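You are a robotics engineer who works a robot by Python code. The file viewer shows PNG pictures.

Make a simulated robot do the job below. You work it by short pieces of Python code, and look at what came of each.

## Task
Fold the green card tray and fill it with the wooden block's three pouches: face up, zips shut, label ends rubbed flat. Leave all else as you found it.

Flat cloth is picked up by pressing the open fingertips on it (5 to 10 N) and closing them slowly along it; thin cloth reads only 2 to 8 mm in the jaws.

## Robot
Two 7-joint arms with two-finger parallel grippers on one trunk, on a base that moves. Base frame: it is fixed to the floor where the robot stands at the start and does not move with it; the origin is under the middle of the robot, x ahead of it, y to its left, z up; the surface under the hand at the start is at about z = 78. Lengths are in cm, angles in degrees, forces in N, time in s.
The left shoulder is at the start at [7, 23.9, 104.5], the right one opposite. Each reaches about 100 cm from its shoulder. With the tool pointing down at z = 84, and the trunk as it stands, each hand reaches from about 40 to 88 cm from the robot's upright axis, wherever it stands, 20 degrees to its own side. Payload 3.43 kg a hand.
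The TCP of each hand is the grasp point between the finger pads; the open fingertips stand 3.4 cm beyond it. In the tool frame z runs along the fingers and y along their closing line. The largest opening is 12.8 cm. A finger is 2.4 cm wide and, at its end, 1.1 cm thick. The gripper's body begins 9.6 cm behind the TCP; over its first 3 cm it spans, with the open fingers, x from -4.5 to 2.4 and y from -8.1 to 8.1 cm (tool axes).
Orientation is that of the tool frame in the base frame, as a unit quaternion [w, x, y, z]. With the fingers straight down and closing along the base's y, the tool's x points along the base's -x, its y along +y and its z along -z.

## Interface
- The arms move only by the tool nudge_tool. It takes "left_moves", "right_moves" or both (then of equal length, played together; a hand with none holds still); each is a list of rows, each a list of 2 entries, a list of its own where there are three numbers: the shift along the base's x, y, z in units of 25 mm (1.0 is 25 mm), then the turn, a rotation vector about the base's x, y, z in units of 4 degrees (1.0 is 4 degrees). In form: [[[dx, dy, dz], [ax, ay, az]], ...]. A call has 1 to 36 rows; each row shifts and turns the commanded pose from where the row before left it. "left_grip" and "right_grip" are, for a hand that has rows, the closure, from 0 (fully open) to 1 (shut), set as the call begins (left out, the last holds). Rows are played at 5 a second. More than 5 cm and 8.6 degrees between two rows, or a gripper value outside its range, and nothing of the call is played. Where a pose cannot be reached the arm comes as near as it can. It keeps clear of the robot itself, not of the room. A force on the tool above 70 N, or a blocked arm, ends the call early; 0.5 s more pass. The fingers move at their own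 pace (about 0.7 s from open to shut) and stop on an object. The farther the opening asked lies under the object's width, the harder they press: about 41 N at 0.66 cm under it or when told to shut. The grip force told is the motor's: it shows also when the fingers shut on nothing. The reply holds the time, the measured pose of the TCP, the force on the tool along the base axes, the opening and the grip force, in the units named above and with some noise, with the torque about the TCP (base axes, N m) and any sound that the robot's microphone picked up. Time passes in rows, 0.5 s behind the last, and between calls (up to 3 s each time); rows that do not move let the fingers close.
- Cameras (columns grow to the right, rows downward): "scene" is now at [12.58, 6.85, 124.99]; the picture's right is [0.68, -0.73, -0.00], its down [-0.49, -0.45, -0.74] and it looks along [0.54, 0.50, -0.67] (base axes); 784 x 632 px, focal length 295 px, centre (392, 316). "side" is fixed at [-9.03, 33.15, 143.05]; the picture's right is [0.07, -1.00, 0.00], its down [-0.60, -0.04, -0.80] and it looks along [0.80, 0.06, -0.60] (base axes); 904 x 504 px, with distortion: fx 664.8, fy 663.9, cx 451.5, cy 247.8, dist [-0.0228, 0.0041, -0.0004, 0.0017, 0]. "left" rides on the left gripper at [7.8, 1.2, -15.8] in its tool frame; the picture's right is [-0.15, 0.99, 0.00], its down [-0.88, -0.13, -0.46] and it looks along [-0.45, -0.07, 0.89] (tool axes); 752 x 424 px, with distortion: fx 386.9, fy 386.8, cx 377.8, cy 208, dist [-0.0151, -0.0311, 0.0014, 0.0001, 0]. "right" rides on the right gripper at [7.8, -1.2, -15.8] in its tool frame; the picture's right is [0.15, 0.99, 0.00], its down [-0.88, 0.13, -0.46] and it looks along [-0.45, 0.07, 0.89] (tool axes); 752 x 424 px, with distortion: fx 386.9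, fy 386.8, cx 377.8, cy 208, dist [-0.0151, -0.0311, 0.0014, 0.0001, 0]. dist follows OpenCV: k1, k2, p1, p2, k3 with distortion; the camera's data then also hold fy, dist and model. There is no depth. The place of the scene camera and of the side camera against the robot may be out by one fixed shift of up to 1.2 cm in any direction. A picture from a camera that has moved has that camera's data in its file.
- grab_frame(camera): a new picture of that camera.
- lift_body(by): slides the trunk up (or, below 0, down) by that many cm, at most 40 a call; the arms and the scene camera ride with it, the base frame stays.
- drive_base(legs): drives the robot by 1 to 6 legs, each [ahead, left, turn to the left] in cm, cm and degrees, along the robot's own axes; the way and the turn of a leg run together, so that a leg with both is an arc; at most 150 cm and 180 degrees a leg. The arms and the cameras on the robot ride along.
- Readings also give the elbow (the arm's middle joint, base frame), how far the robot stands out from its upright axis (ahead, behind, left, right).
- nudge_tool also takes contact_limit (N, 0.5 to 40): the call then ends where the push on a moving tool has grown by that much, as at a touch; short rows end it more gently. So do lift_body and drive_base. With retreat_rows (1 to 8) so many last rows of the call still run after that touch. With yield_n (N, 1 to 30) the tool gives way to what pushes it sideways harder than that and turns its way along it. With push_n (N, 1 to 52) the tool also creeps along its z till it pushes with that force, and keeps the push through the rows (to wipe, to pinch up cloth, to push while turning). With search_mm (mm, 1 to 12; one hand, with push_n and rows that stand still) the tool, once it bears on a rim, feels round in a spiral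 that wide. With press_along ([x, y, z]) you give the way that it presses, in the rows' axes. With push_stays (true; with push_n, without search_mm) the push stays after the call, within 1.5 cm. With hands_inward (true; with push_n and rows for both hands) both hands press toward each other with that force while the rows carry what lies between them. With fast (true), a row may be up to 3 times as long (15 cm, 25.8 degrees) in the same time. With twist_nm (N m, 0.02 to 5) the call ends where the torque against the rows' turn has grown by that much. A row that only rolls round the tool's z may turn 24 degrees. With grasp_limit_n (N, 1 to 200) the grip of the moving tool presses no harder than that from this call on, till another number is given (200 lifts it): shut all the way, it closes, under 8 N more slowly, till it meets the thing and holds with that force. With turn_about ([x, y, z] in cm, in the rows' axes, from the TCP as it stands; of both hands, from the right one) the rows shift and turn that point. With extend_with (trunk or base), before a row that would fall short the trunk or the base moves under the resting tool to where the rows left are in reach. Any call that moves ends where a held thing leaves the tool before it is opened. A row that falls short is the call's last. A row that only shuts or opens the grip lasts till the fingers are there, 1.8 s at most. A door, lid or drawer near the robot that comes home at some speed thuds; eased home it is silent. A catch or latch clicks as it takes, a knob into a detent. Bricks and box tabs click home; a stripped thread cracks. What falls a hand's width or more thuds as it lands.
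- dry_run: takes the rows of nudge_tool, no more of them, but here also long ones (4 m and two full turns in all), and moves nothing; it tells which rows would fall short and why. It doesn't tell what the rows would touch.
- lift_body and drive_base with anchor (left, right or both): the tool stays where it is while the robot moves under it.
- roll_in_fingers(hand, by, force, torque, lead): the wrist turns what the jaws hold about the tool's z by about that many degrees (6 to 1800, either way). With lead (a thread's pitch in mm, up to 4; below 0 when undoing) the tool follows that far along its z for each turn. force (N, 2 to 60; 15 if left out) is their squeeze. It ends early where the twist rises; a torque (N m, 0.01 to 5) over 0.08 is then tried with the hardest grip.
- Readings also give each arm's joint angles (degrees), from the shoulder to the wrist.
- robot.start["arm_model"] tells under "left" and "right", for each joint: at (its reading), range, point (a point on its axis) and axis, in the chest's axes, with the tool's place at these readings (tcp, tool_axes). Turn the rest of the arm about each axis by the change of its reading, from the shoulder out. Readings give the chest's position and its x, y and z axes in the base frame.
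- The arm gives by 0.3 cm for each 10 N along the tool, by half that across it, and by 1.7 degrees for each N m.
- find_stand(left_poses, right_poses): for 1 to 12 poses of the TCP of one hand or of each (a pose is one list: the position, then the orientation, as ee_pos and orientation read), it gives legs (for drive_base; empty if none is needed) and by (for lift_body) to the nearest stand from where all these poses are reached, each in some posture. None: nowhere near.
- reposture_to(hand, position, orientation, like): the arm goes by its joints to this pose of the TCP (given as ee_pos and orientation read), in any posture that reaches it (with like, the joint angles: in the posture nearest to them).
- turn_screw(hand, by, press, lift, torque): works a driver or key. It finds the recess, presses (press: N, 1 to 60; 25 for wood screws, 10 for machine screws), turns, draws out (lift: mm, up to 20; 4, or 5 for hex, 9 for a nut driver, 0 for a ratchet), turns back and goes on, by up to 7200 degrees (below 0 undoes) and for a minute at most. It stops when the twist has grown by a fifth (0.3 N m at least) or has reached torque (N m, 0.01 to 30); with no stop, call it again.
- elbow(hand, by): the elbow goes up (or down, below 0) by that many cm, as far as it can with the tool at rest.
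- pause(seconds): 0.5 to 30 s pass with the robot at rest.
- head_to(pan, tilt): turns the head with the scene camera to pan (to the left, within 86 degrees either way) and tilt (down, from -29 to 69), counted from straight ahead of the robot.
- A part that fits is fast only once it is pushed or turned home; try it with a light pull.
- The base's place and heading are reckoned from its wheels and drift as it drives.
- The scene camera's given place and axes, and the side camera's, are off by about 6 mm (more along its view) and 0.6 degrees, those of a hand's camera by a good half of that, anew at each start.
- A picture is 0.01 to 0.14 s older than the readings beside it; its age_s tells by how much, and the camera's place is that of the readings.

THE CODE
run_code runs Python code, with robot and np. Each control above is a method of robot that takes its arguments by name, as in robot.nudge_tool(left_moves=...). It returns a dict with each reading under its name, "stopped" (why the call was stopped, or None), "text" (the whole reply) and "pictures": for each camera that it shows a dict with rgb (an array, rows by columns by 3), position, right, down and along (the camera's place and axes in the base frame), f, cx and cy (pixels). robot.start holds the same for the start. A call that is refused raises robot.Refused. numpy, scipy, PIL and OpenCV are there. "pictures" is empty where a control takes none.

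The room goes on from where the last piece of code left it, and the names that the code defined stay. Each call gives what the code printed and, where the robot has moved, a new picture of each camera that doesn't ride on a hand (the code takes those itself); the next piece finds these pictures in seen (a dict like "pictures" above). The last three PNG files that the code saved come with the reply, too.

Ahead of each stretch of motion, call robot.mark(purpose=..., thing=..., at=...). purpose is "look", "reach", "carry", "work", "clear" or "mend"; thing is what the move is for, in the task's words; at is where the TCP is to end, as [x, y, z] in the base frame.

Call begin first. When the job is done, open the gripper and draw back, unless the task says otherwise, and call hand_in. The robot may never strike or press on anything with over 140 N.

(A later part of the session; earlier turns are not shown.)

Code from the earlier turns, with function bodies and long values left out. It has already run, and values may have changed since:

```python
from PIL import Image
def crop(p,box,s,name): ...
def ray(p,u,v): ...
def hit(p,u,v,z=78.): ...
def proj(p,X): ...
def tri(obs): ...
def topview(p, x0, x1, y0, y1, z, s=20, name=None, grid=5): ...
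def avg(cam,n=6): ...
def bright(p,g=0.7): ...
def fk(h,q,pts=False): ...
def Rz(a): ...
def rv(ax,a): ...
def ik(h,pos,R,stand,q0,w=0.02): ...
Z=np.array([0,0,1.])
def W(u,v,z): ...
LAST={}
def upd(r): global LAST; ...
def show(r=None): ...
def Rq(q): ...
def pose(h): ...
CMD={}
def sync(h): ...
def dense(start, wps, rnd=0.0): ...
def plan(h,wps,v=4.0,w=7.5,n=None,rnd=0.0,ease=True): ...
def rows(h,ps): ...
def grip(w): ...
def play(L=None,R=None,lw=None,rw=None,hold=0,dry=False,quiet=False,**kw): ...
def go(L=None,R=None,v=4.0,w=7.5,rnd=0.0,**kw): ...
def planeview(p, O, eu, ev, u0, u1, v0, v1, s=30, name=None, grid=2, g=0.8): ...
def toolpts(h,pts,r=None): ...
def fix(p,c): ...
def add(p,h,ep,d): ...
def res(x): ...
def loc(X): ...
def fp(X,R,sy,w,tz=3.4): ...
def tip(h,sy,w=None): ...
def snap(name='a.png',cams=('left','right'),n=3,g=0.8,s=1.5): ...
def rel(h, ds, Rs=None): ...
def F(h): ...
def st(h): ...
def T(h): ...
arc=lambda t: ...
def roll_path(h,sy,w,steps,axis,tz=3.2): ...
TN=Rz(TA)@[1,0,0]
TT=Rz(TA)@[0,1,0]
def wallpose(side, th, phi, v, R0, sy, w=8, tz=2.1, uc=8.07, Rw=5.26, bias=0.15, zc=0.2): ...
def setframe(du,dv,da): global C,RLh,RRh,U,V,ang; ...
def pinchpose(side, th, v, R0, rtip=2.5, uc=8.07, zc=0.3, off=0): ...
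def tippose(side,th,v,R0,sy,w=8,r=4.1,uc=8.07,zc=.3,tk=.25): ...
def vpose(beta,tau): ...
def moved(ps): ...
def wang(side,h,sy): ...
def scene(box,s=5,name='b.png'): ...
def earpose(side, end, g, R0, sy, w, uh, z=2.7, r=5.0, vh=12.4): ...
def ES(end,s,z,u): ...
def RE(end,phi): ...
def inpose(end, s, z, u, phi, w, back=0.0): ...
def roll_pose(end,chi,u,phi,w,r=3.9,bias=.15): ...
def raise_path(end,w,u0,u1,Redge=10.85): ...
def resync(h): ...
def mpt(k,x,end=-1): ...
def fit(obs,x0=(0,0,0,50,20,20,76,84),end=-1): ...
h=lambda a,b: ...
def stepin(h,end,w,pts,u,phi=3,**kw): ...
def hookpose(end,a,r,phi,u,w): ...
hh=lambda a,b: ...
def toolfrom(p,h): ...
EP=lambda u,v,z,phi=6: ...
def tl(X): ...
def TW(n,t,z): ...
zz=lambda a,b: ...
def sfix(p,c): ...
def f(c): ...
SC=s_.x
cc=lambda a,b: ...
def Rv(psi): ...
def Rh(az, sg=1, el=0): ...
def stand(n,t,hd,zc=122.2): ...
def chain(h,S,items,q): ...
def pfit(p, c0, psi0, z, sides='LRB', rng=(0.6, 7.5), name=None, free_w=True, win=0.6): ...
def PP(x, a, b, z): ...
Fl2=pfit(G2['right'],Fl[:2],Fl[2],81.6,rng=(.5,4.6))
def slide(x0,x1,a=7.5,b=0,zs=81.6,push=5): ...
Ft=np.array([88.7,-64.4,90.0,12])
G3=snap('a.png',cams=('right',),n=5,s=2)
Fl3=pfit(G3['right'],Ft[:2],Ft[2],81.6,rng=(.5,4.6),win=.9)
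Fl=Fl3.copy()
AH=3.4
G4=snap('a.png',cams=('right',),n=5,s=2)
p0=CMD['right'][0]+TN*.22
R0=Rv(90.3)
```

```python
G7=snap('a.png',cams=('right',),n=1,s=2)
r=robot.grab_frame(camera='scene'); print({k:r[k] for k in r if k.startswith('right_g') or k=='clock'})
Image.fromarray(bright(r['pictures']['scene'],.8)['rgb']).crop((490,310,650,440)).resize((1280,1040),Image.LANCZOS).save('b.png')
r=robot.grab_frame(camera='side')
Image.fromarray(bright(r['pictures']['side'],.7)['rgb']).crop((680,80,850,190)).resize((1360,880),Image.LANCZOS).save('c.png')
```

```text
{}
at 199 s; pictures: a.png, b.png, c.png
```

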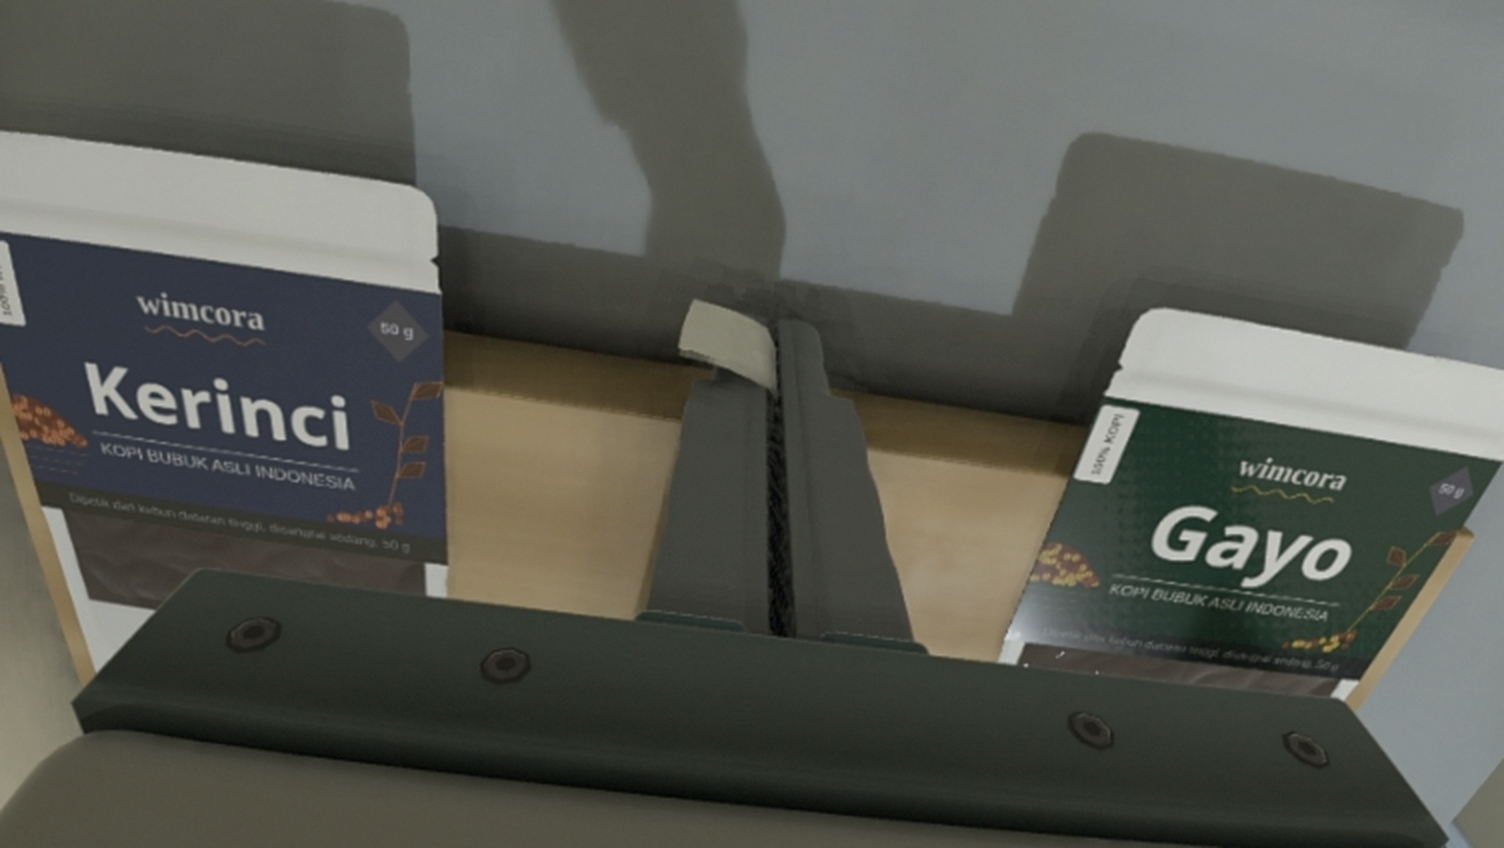

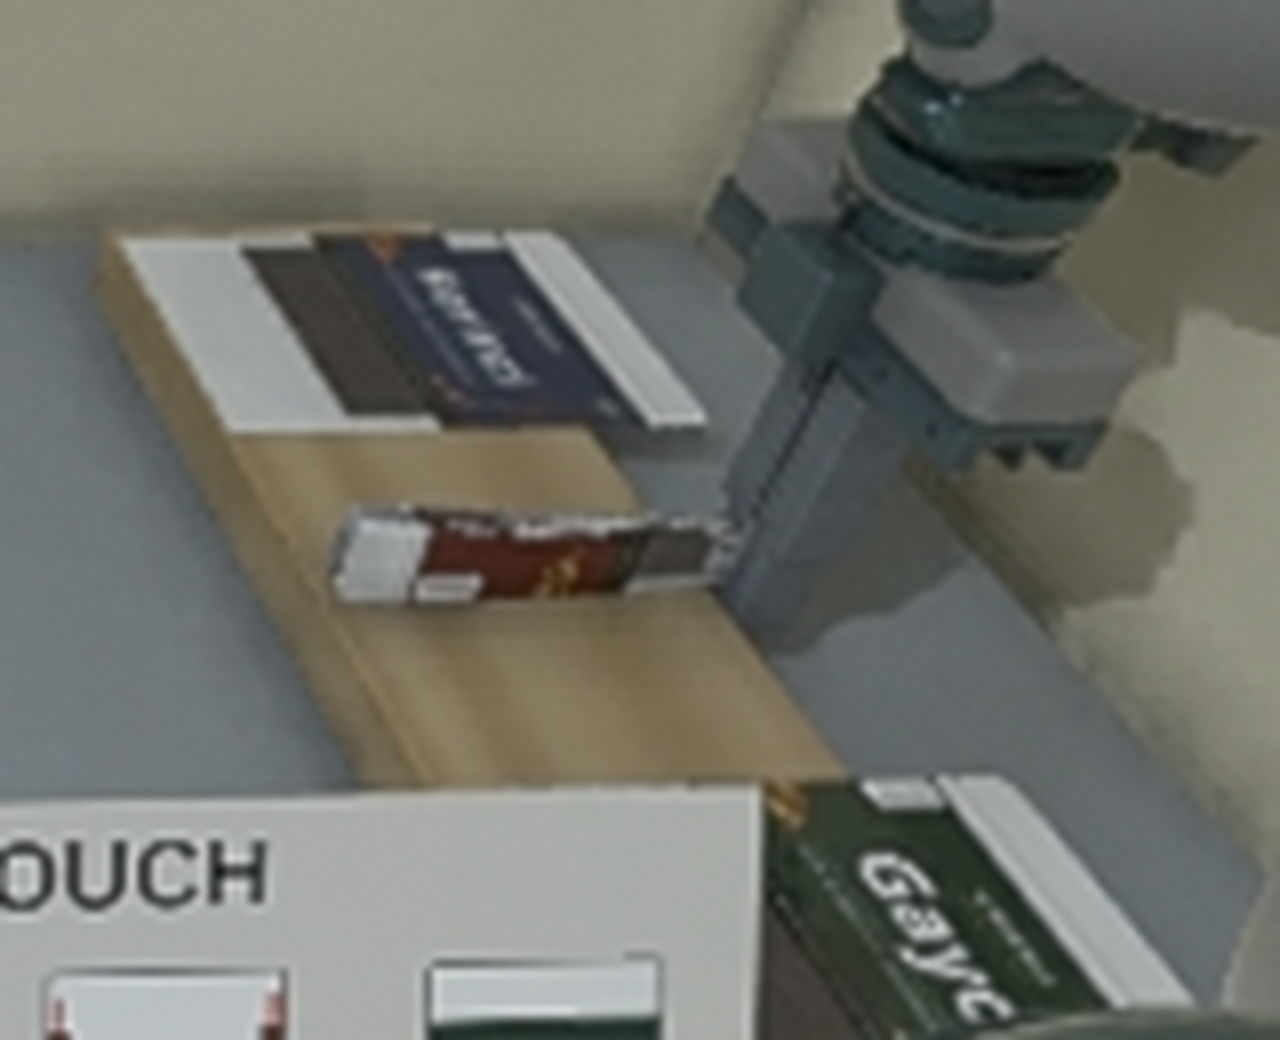

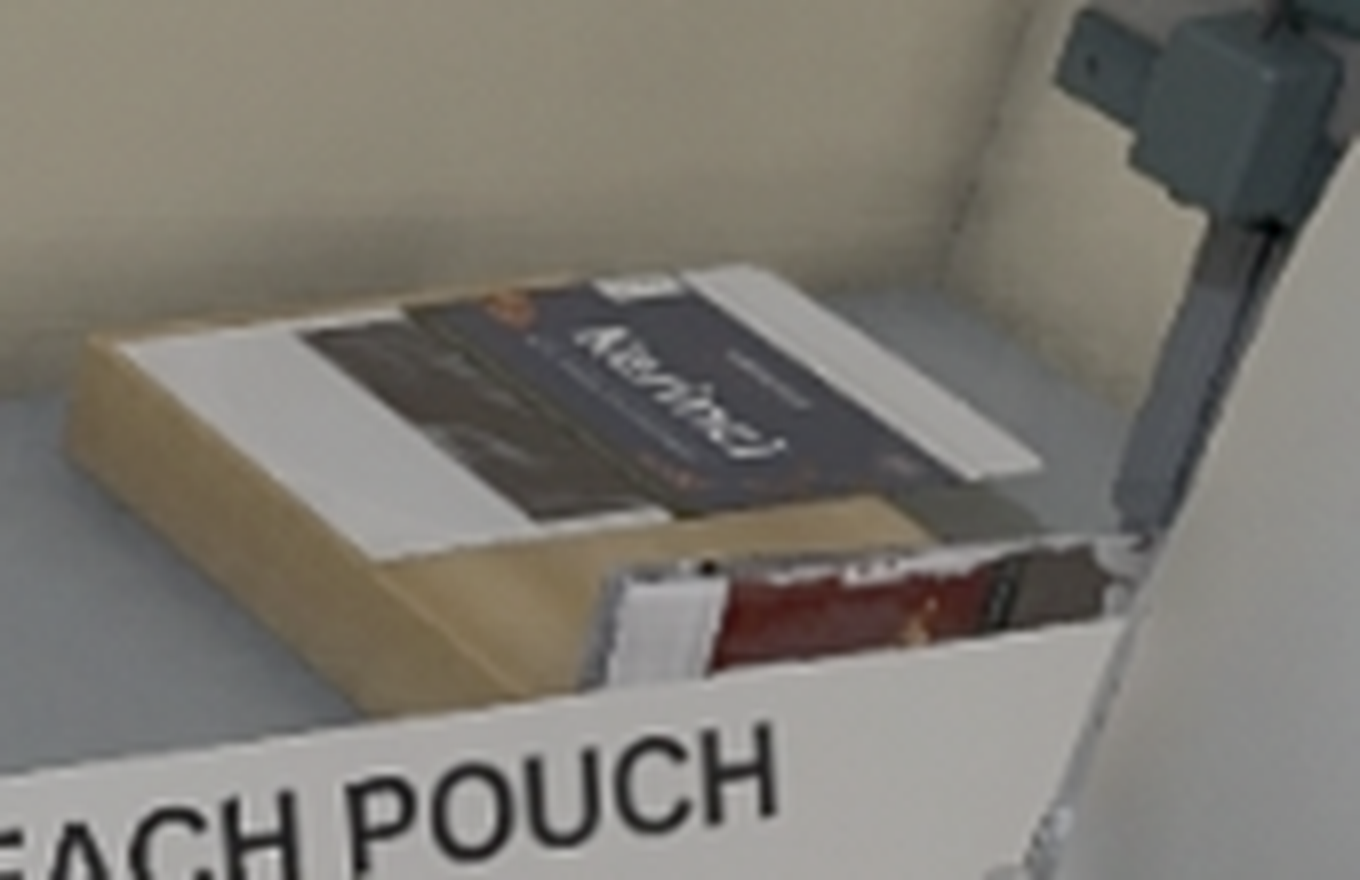

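```python
robot.mark(purpose='mend',thing='Flores pouch, let out of the side grip',at=list(CMD['right'][0]))
play(R=[CMD['right']],rw=3,grasp_limit_n=200,quiet=True); print(LAST['right_gripper_width'],LAST['right_grip_force'],F('right'))
G8=snap('a.png',cams=('right',),n=1,s=1.5)
play(R=[CMD['right']],rw=7,quiet=True); print(LAST['right_gripper_width'],LAST['right_grip_force'],F('right'))
G9=snap('b.png',cams=('right',),n=1,s=1.5)
Image.fromarray(bright(avg('scene',2),.8)['rgb']).crop((490,310,650,440)).resize((1280,1040),Image.LANCZOS).save('c.png')
```

```text
2.97 0.1 [-0.36 -0.19  0.7 ]
7.01 0.0 [-0.19 -0.05 -0.1 ]
at 203 s; pictures: scene, side, a.png, b.png, c.png
```

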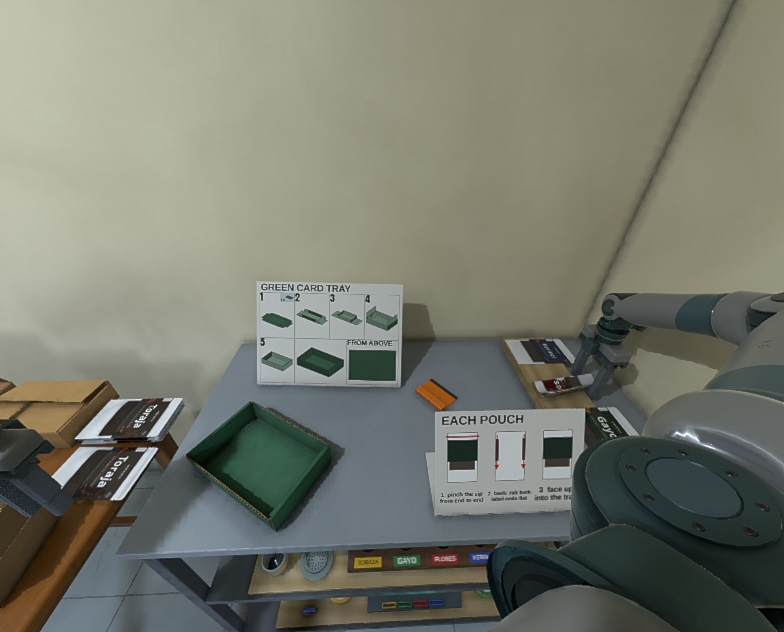

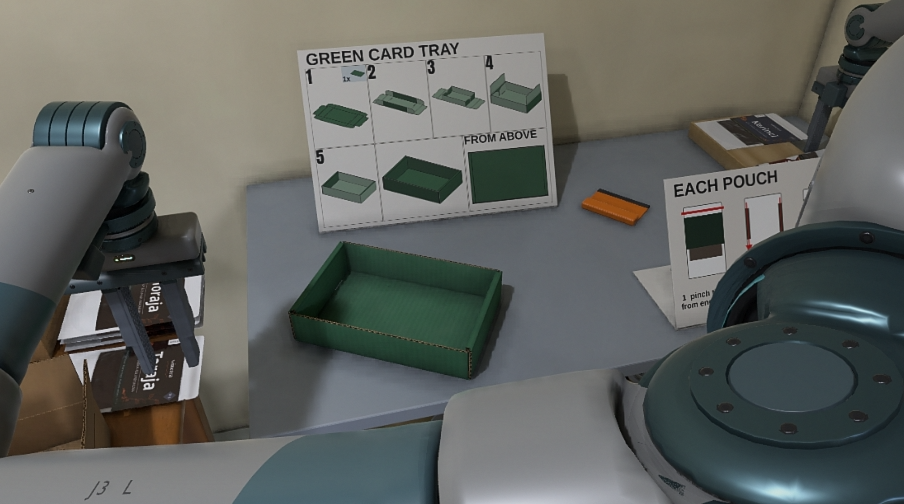

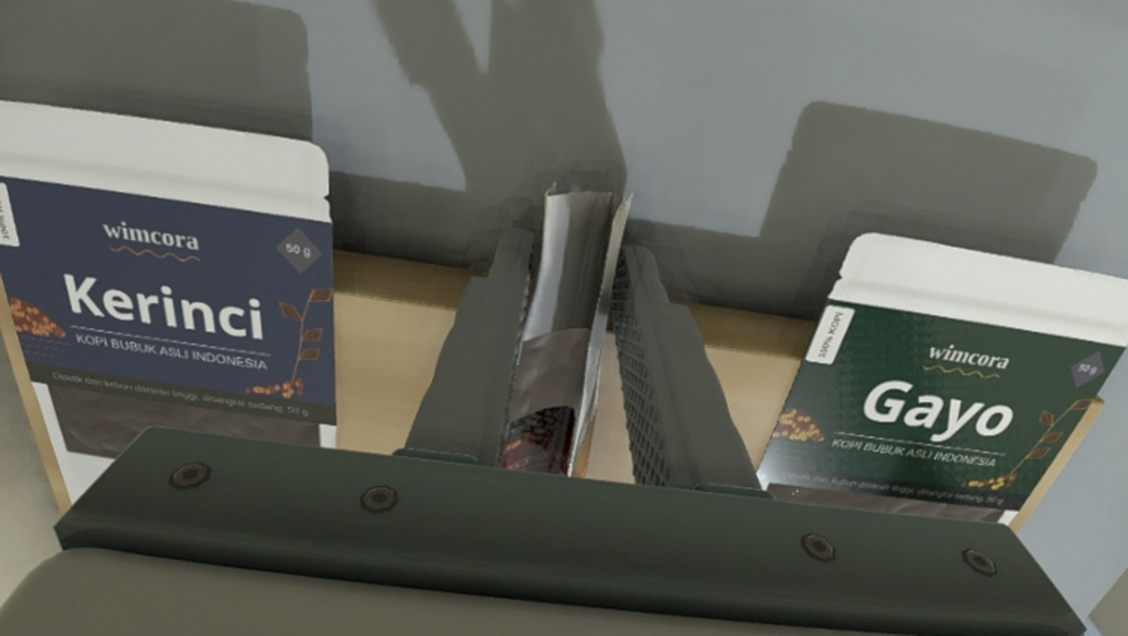

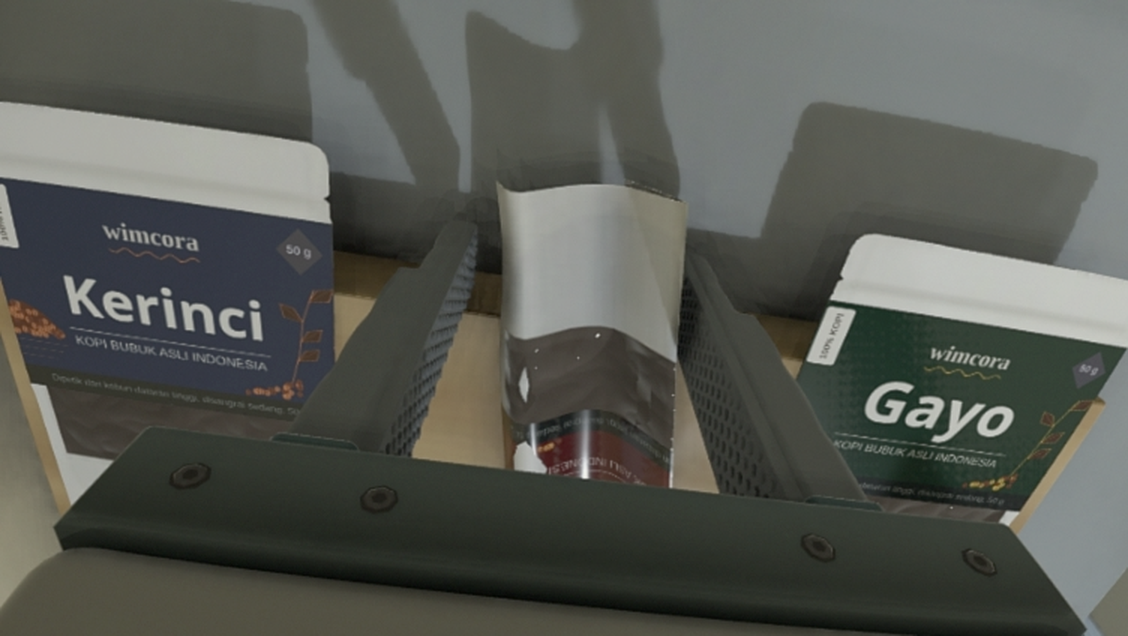

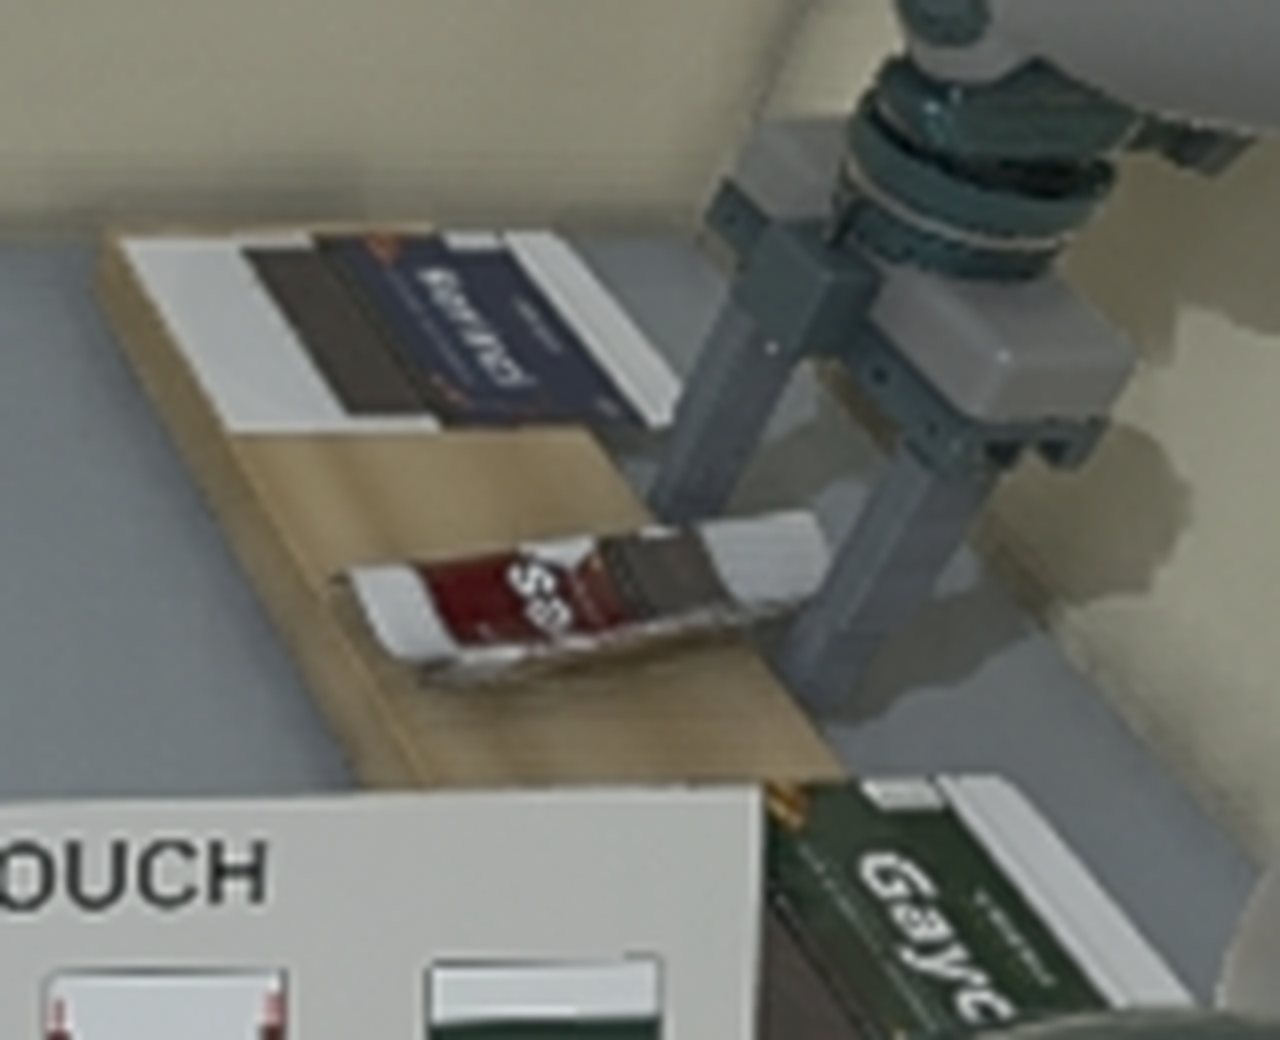

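```python
play(R=[CMD['right']],rw=12.8,quiet=True); print(LAST['right_gripper_width'],LAST['right_grip_force'],F('right'))
G8=snap('a.png',cams=('right',),n=1,s=1.5)
upd(robot.pause(seconds=3))
G9=snap('b.png',cams=('right',),n=2,s=2)
Image.fromarray(bright(avg('scene',3),.8)['rgb']).crop((490,310,650,440)).resize((1280,1040),Image.LANCZOS).save('c.png')
```

```text
12.81 0.1 [-0.27 -0.17 -0.3 ]
at 210 s; pictures: scene, side, a.png, b.png, c.png
```

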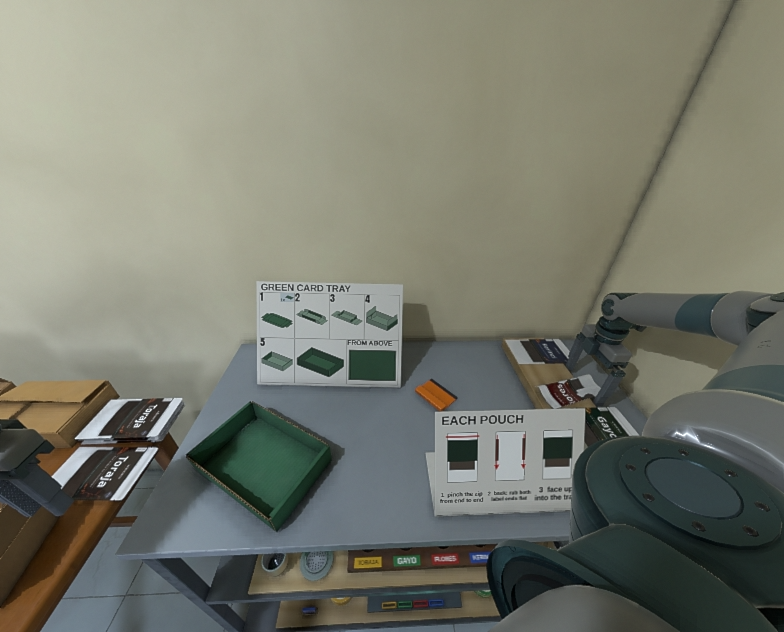

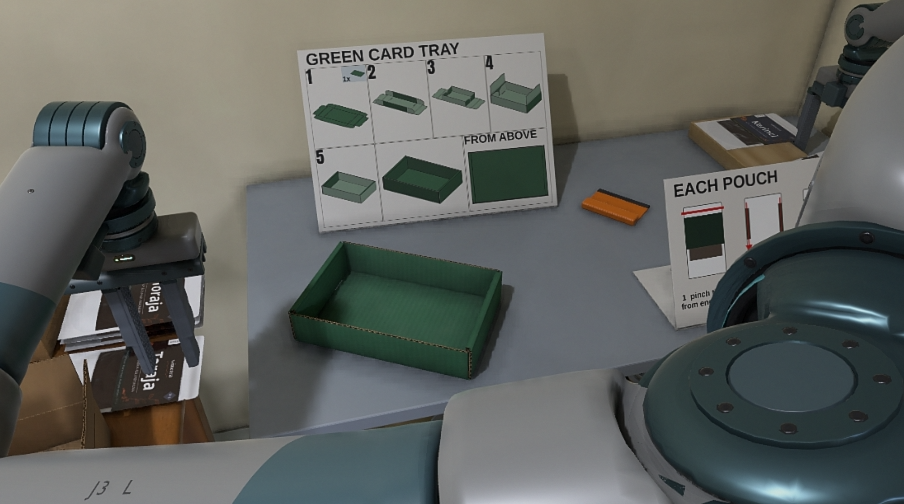

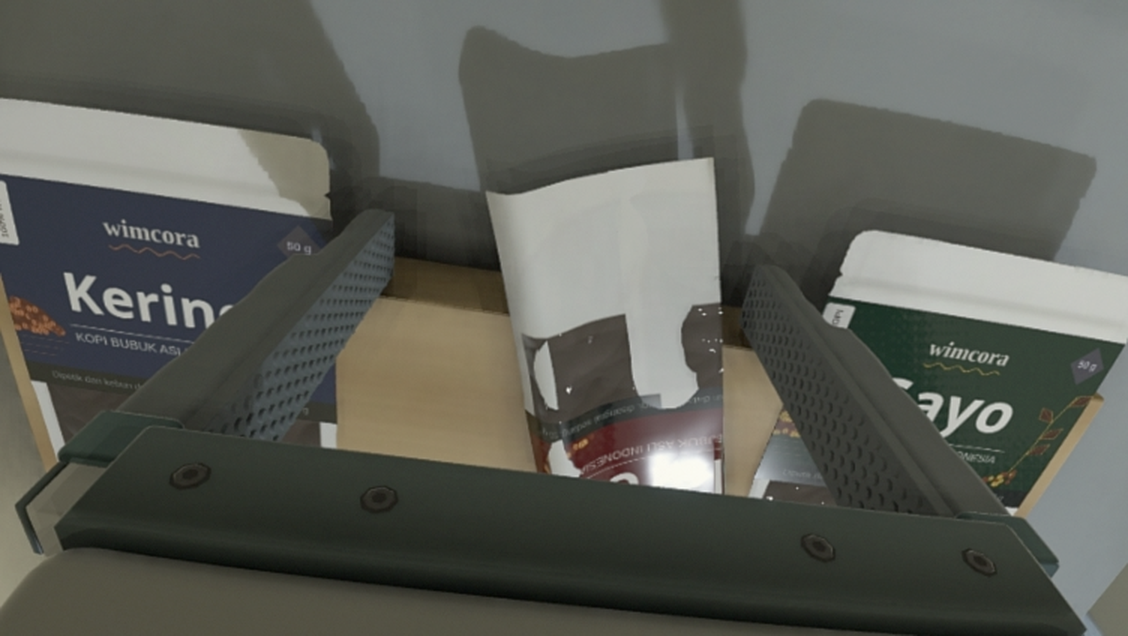

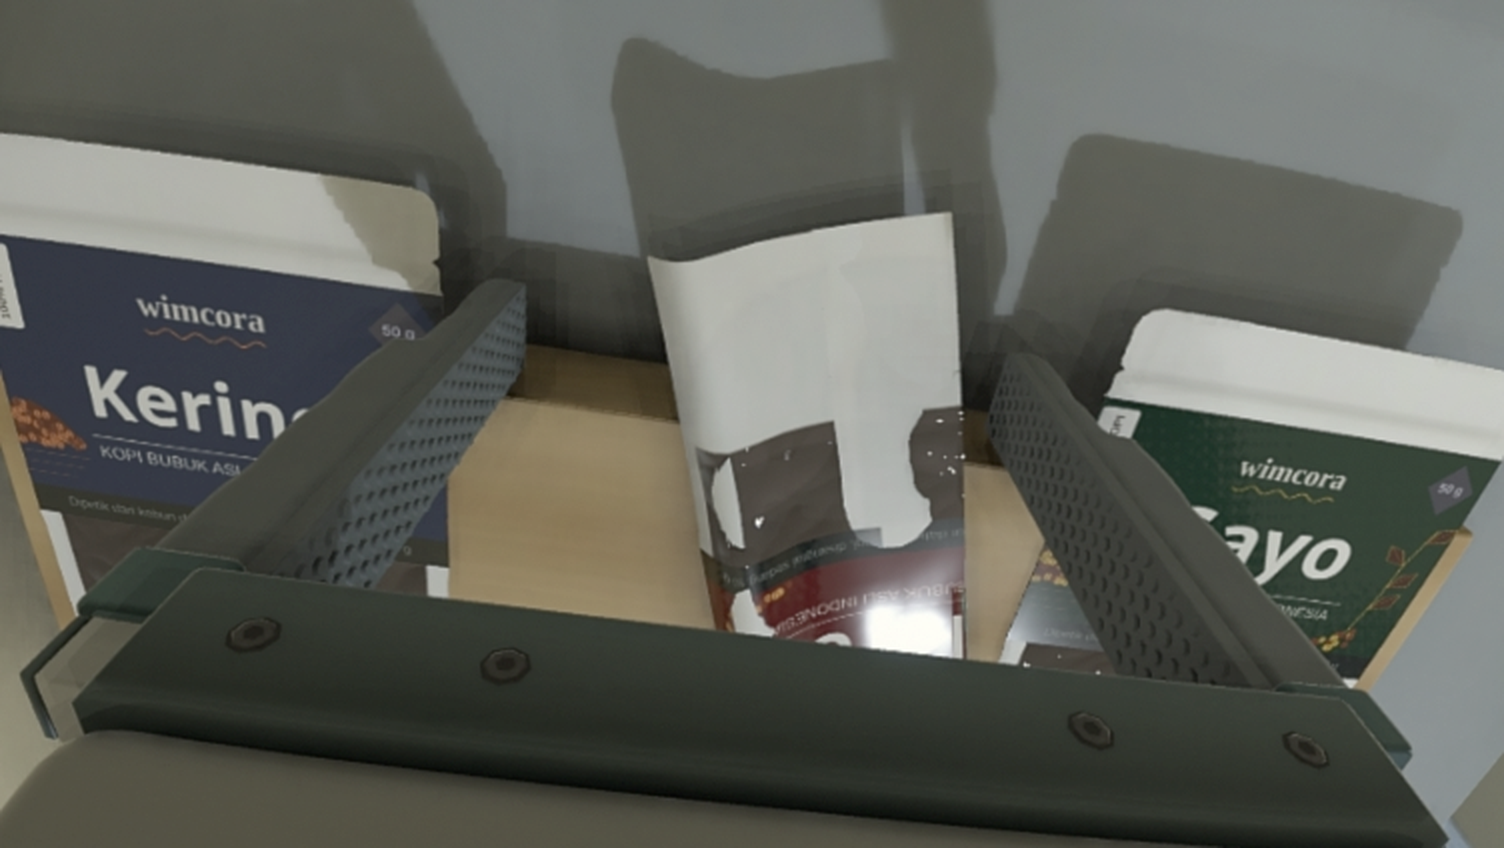

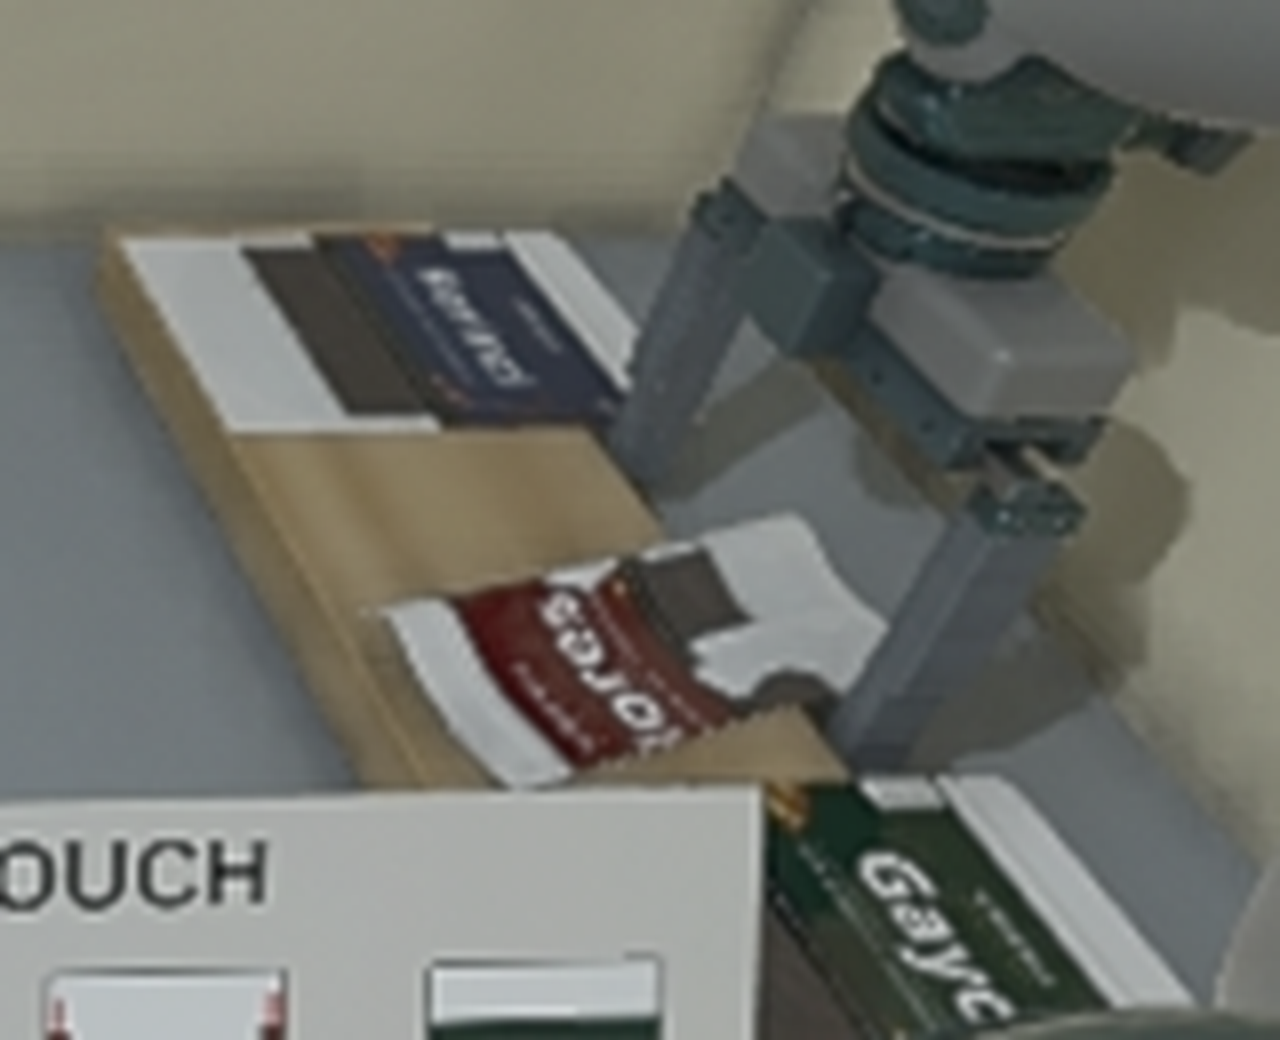

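```python
G9=snap(None,cams=('right',),n=8)
Image.fromarray(bright(G9['right'],1.3)['rgb']).crop((290,10,520,340)).resize((920,1320),Image.LANCZOS).save('a.png')
sc3=avg('scene',10)
Image.fromarray(bright(sc3,.8)['rgb']).crop((525,360,615,420)).resize((1350,900),Image.BICUBIC).save('b.png')
planeview(G9['right'],TW(0,0,81.8),TT*-1,TN,44,70,76,100,45,'c.png',2,g=1);
```

```text
at 210 s; pictures: a.png, b.png, c.png
```

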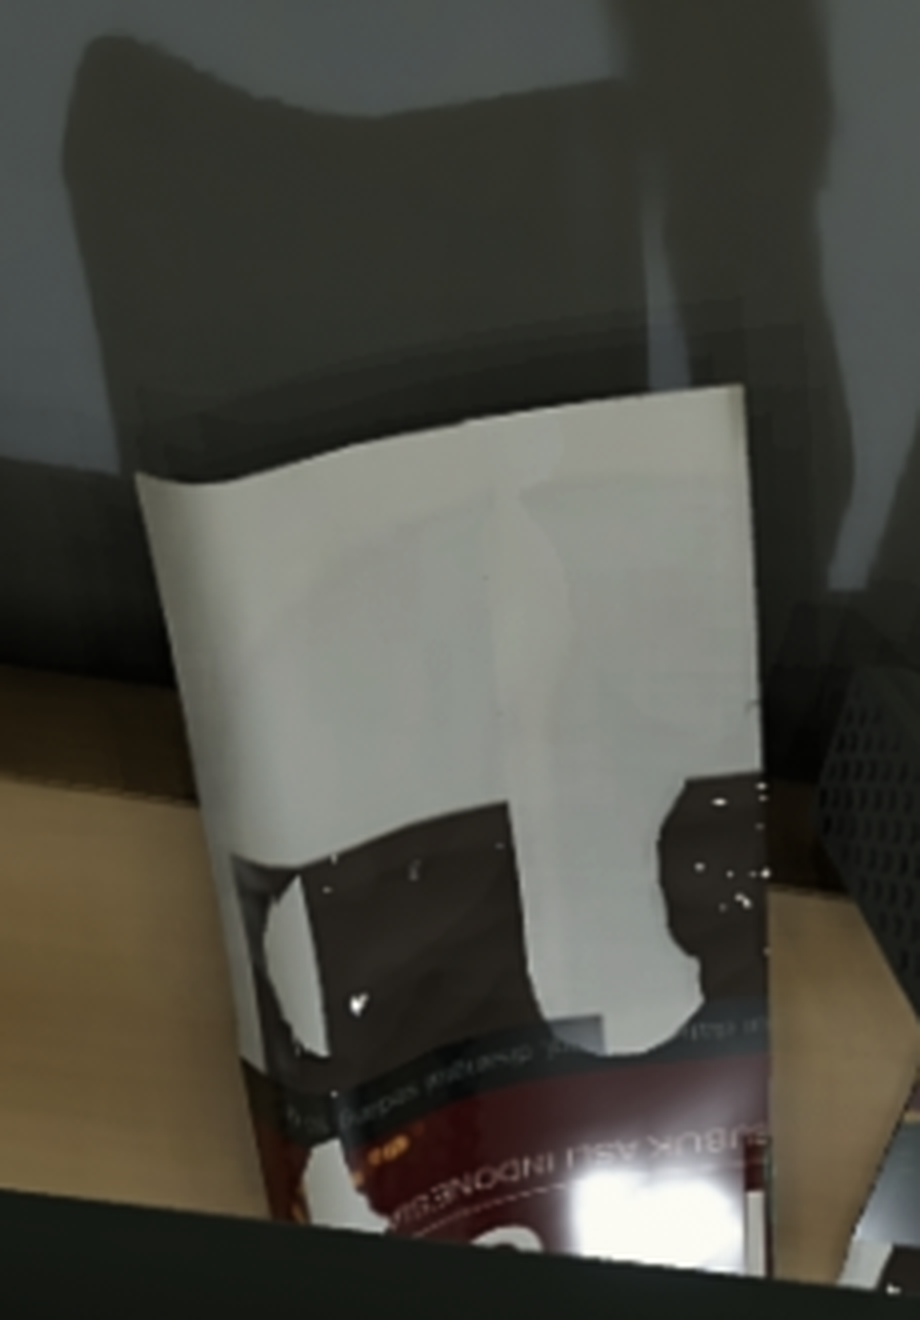

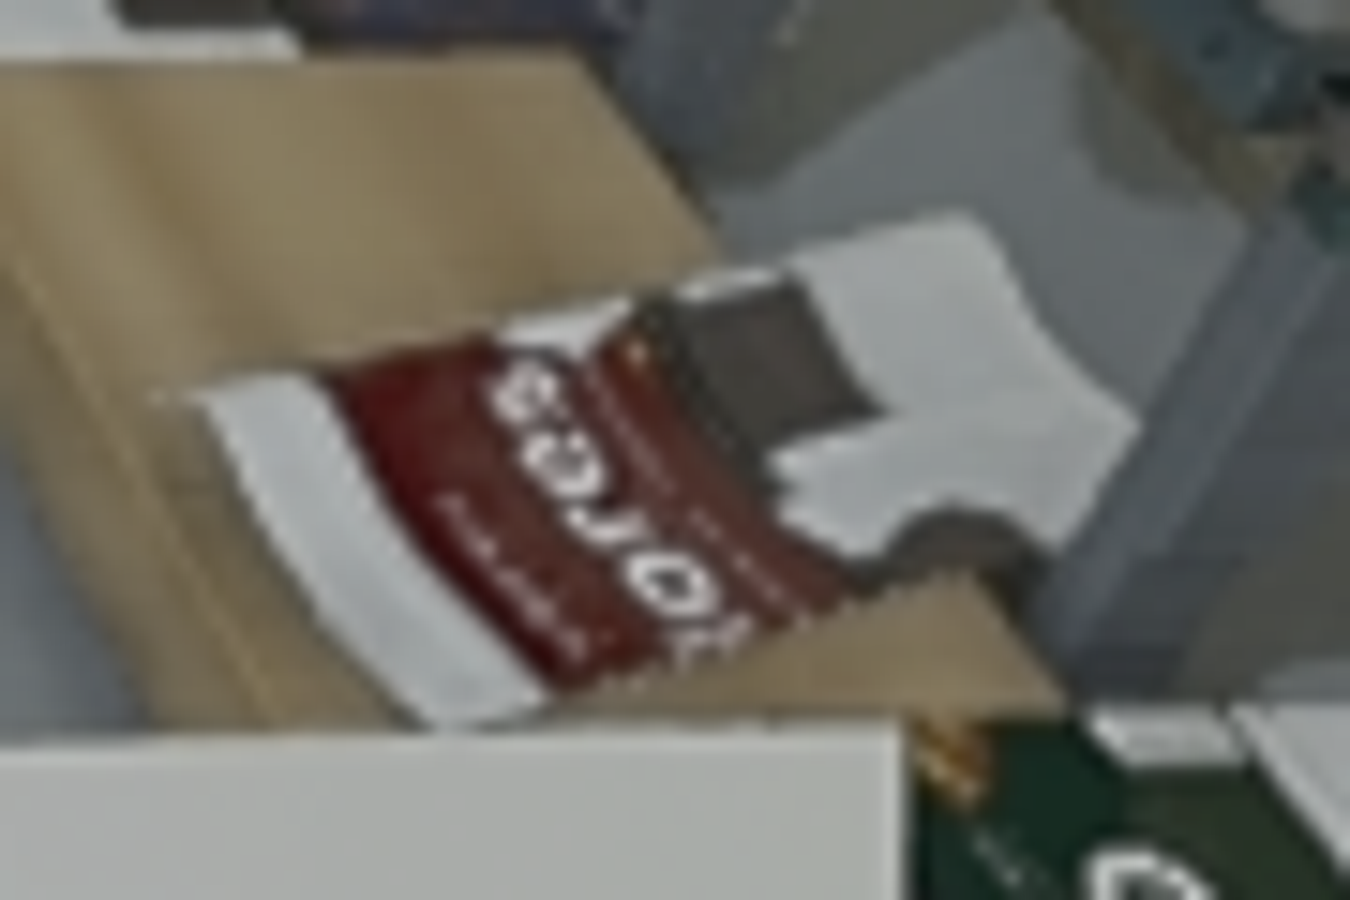

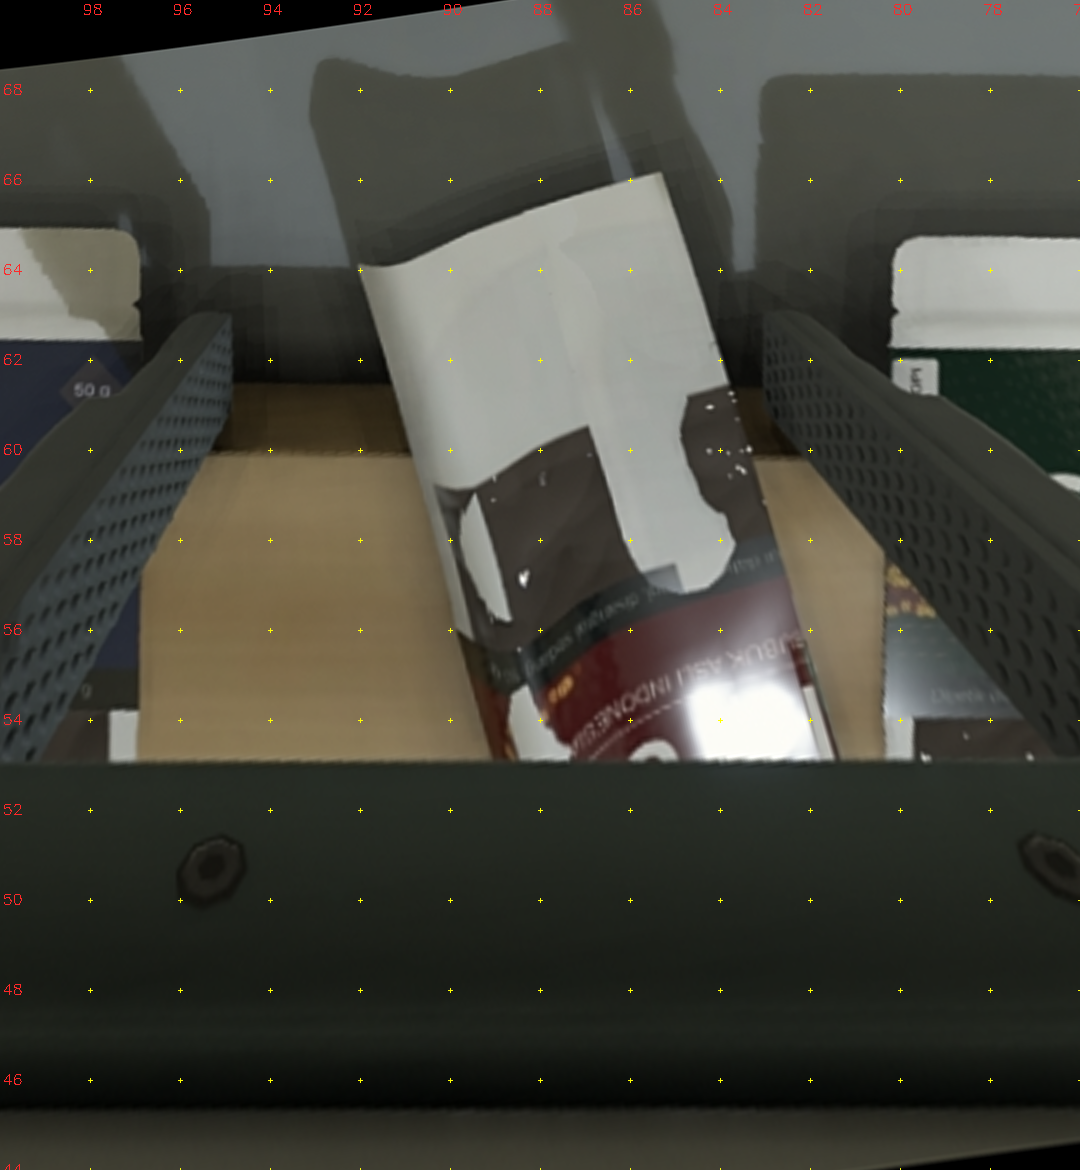

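```python
p0,R0=CMD['right']
wps=[(p0+Z*4.5,R0),(TW(87.5,-54,91),Rv(100)),(TW(86.7,-48.5,91),Rv(106))]
robot.mark(purpose='mend',thing='Flores pouch, raised zip corner',at=list(wps[-1][0]))
go(R=wps,v=3,rnd=.5,quiet=True); print(tl(pose('right')[0]))
G10=snap('a.png',cams=('right',),n=5,s=2,g=1)
sc4=sfix(avg('scene',8),SC)
Image.fromarray(bright(sc4,.8)['rgb']).crop((525,355,615,420)).resize((1350,975),Image.BICUBIC).save('b.png')
```

```text
[ 86.65 -48.74  91.08]
at 212 s; pictures: scene, side, a.png, b.png
```

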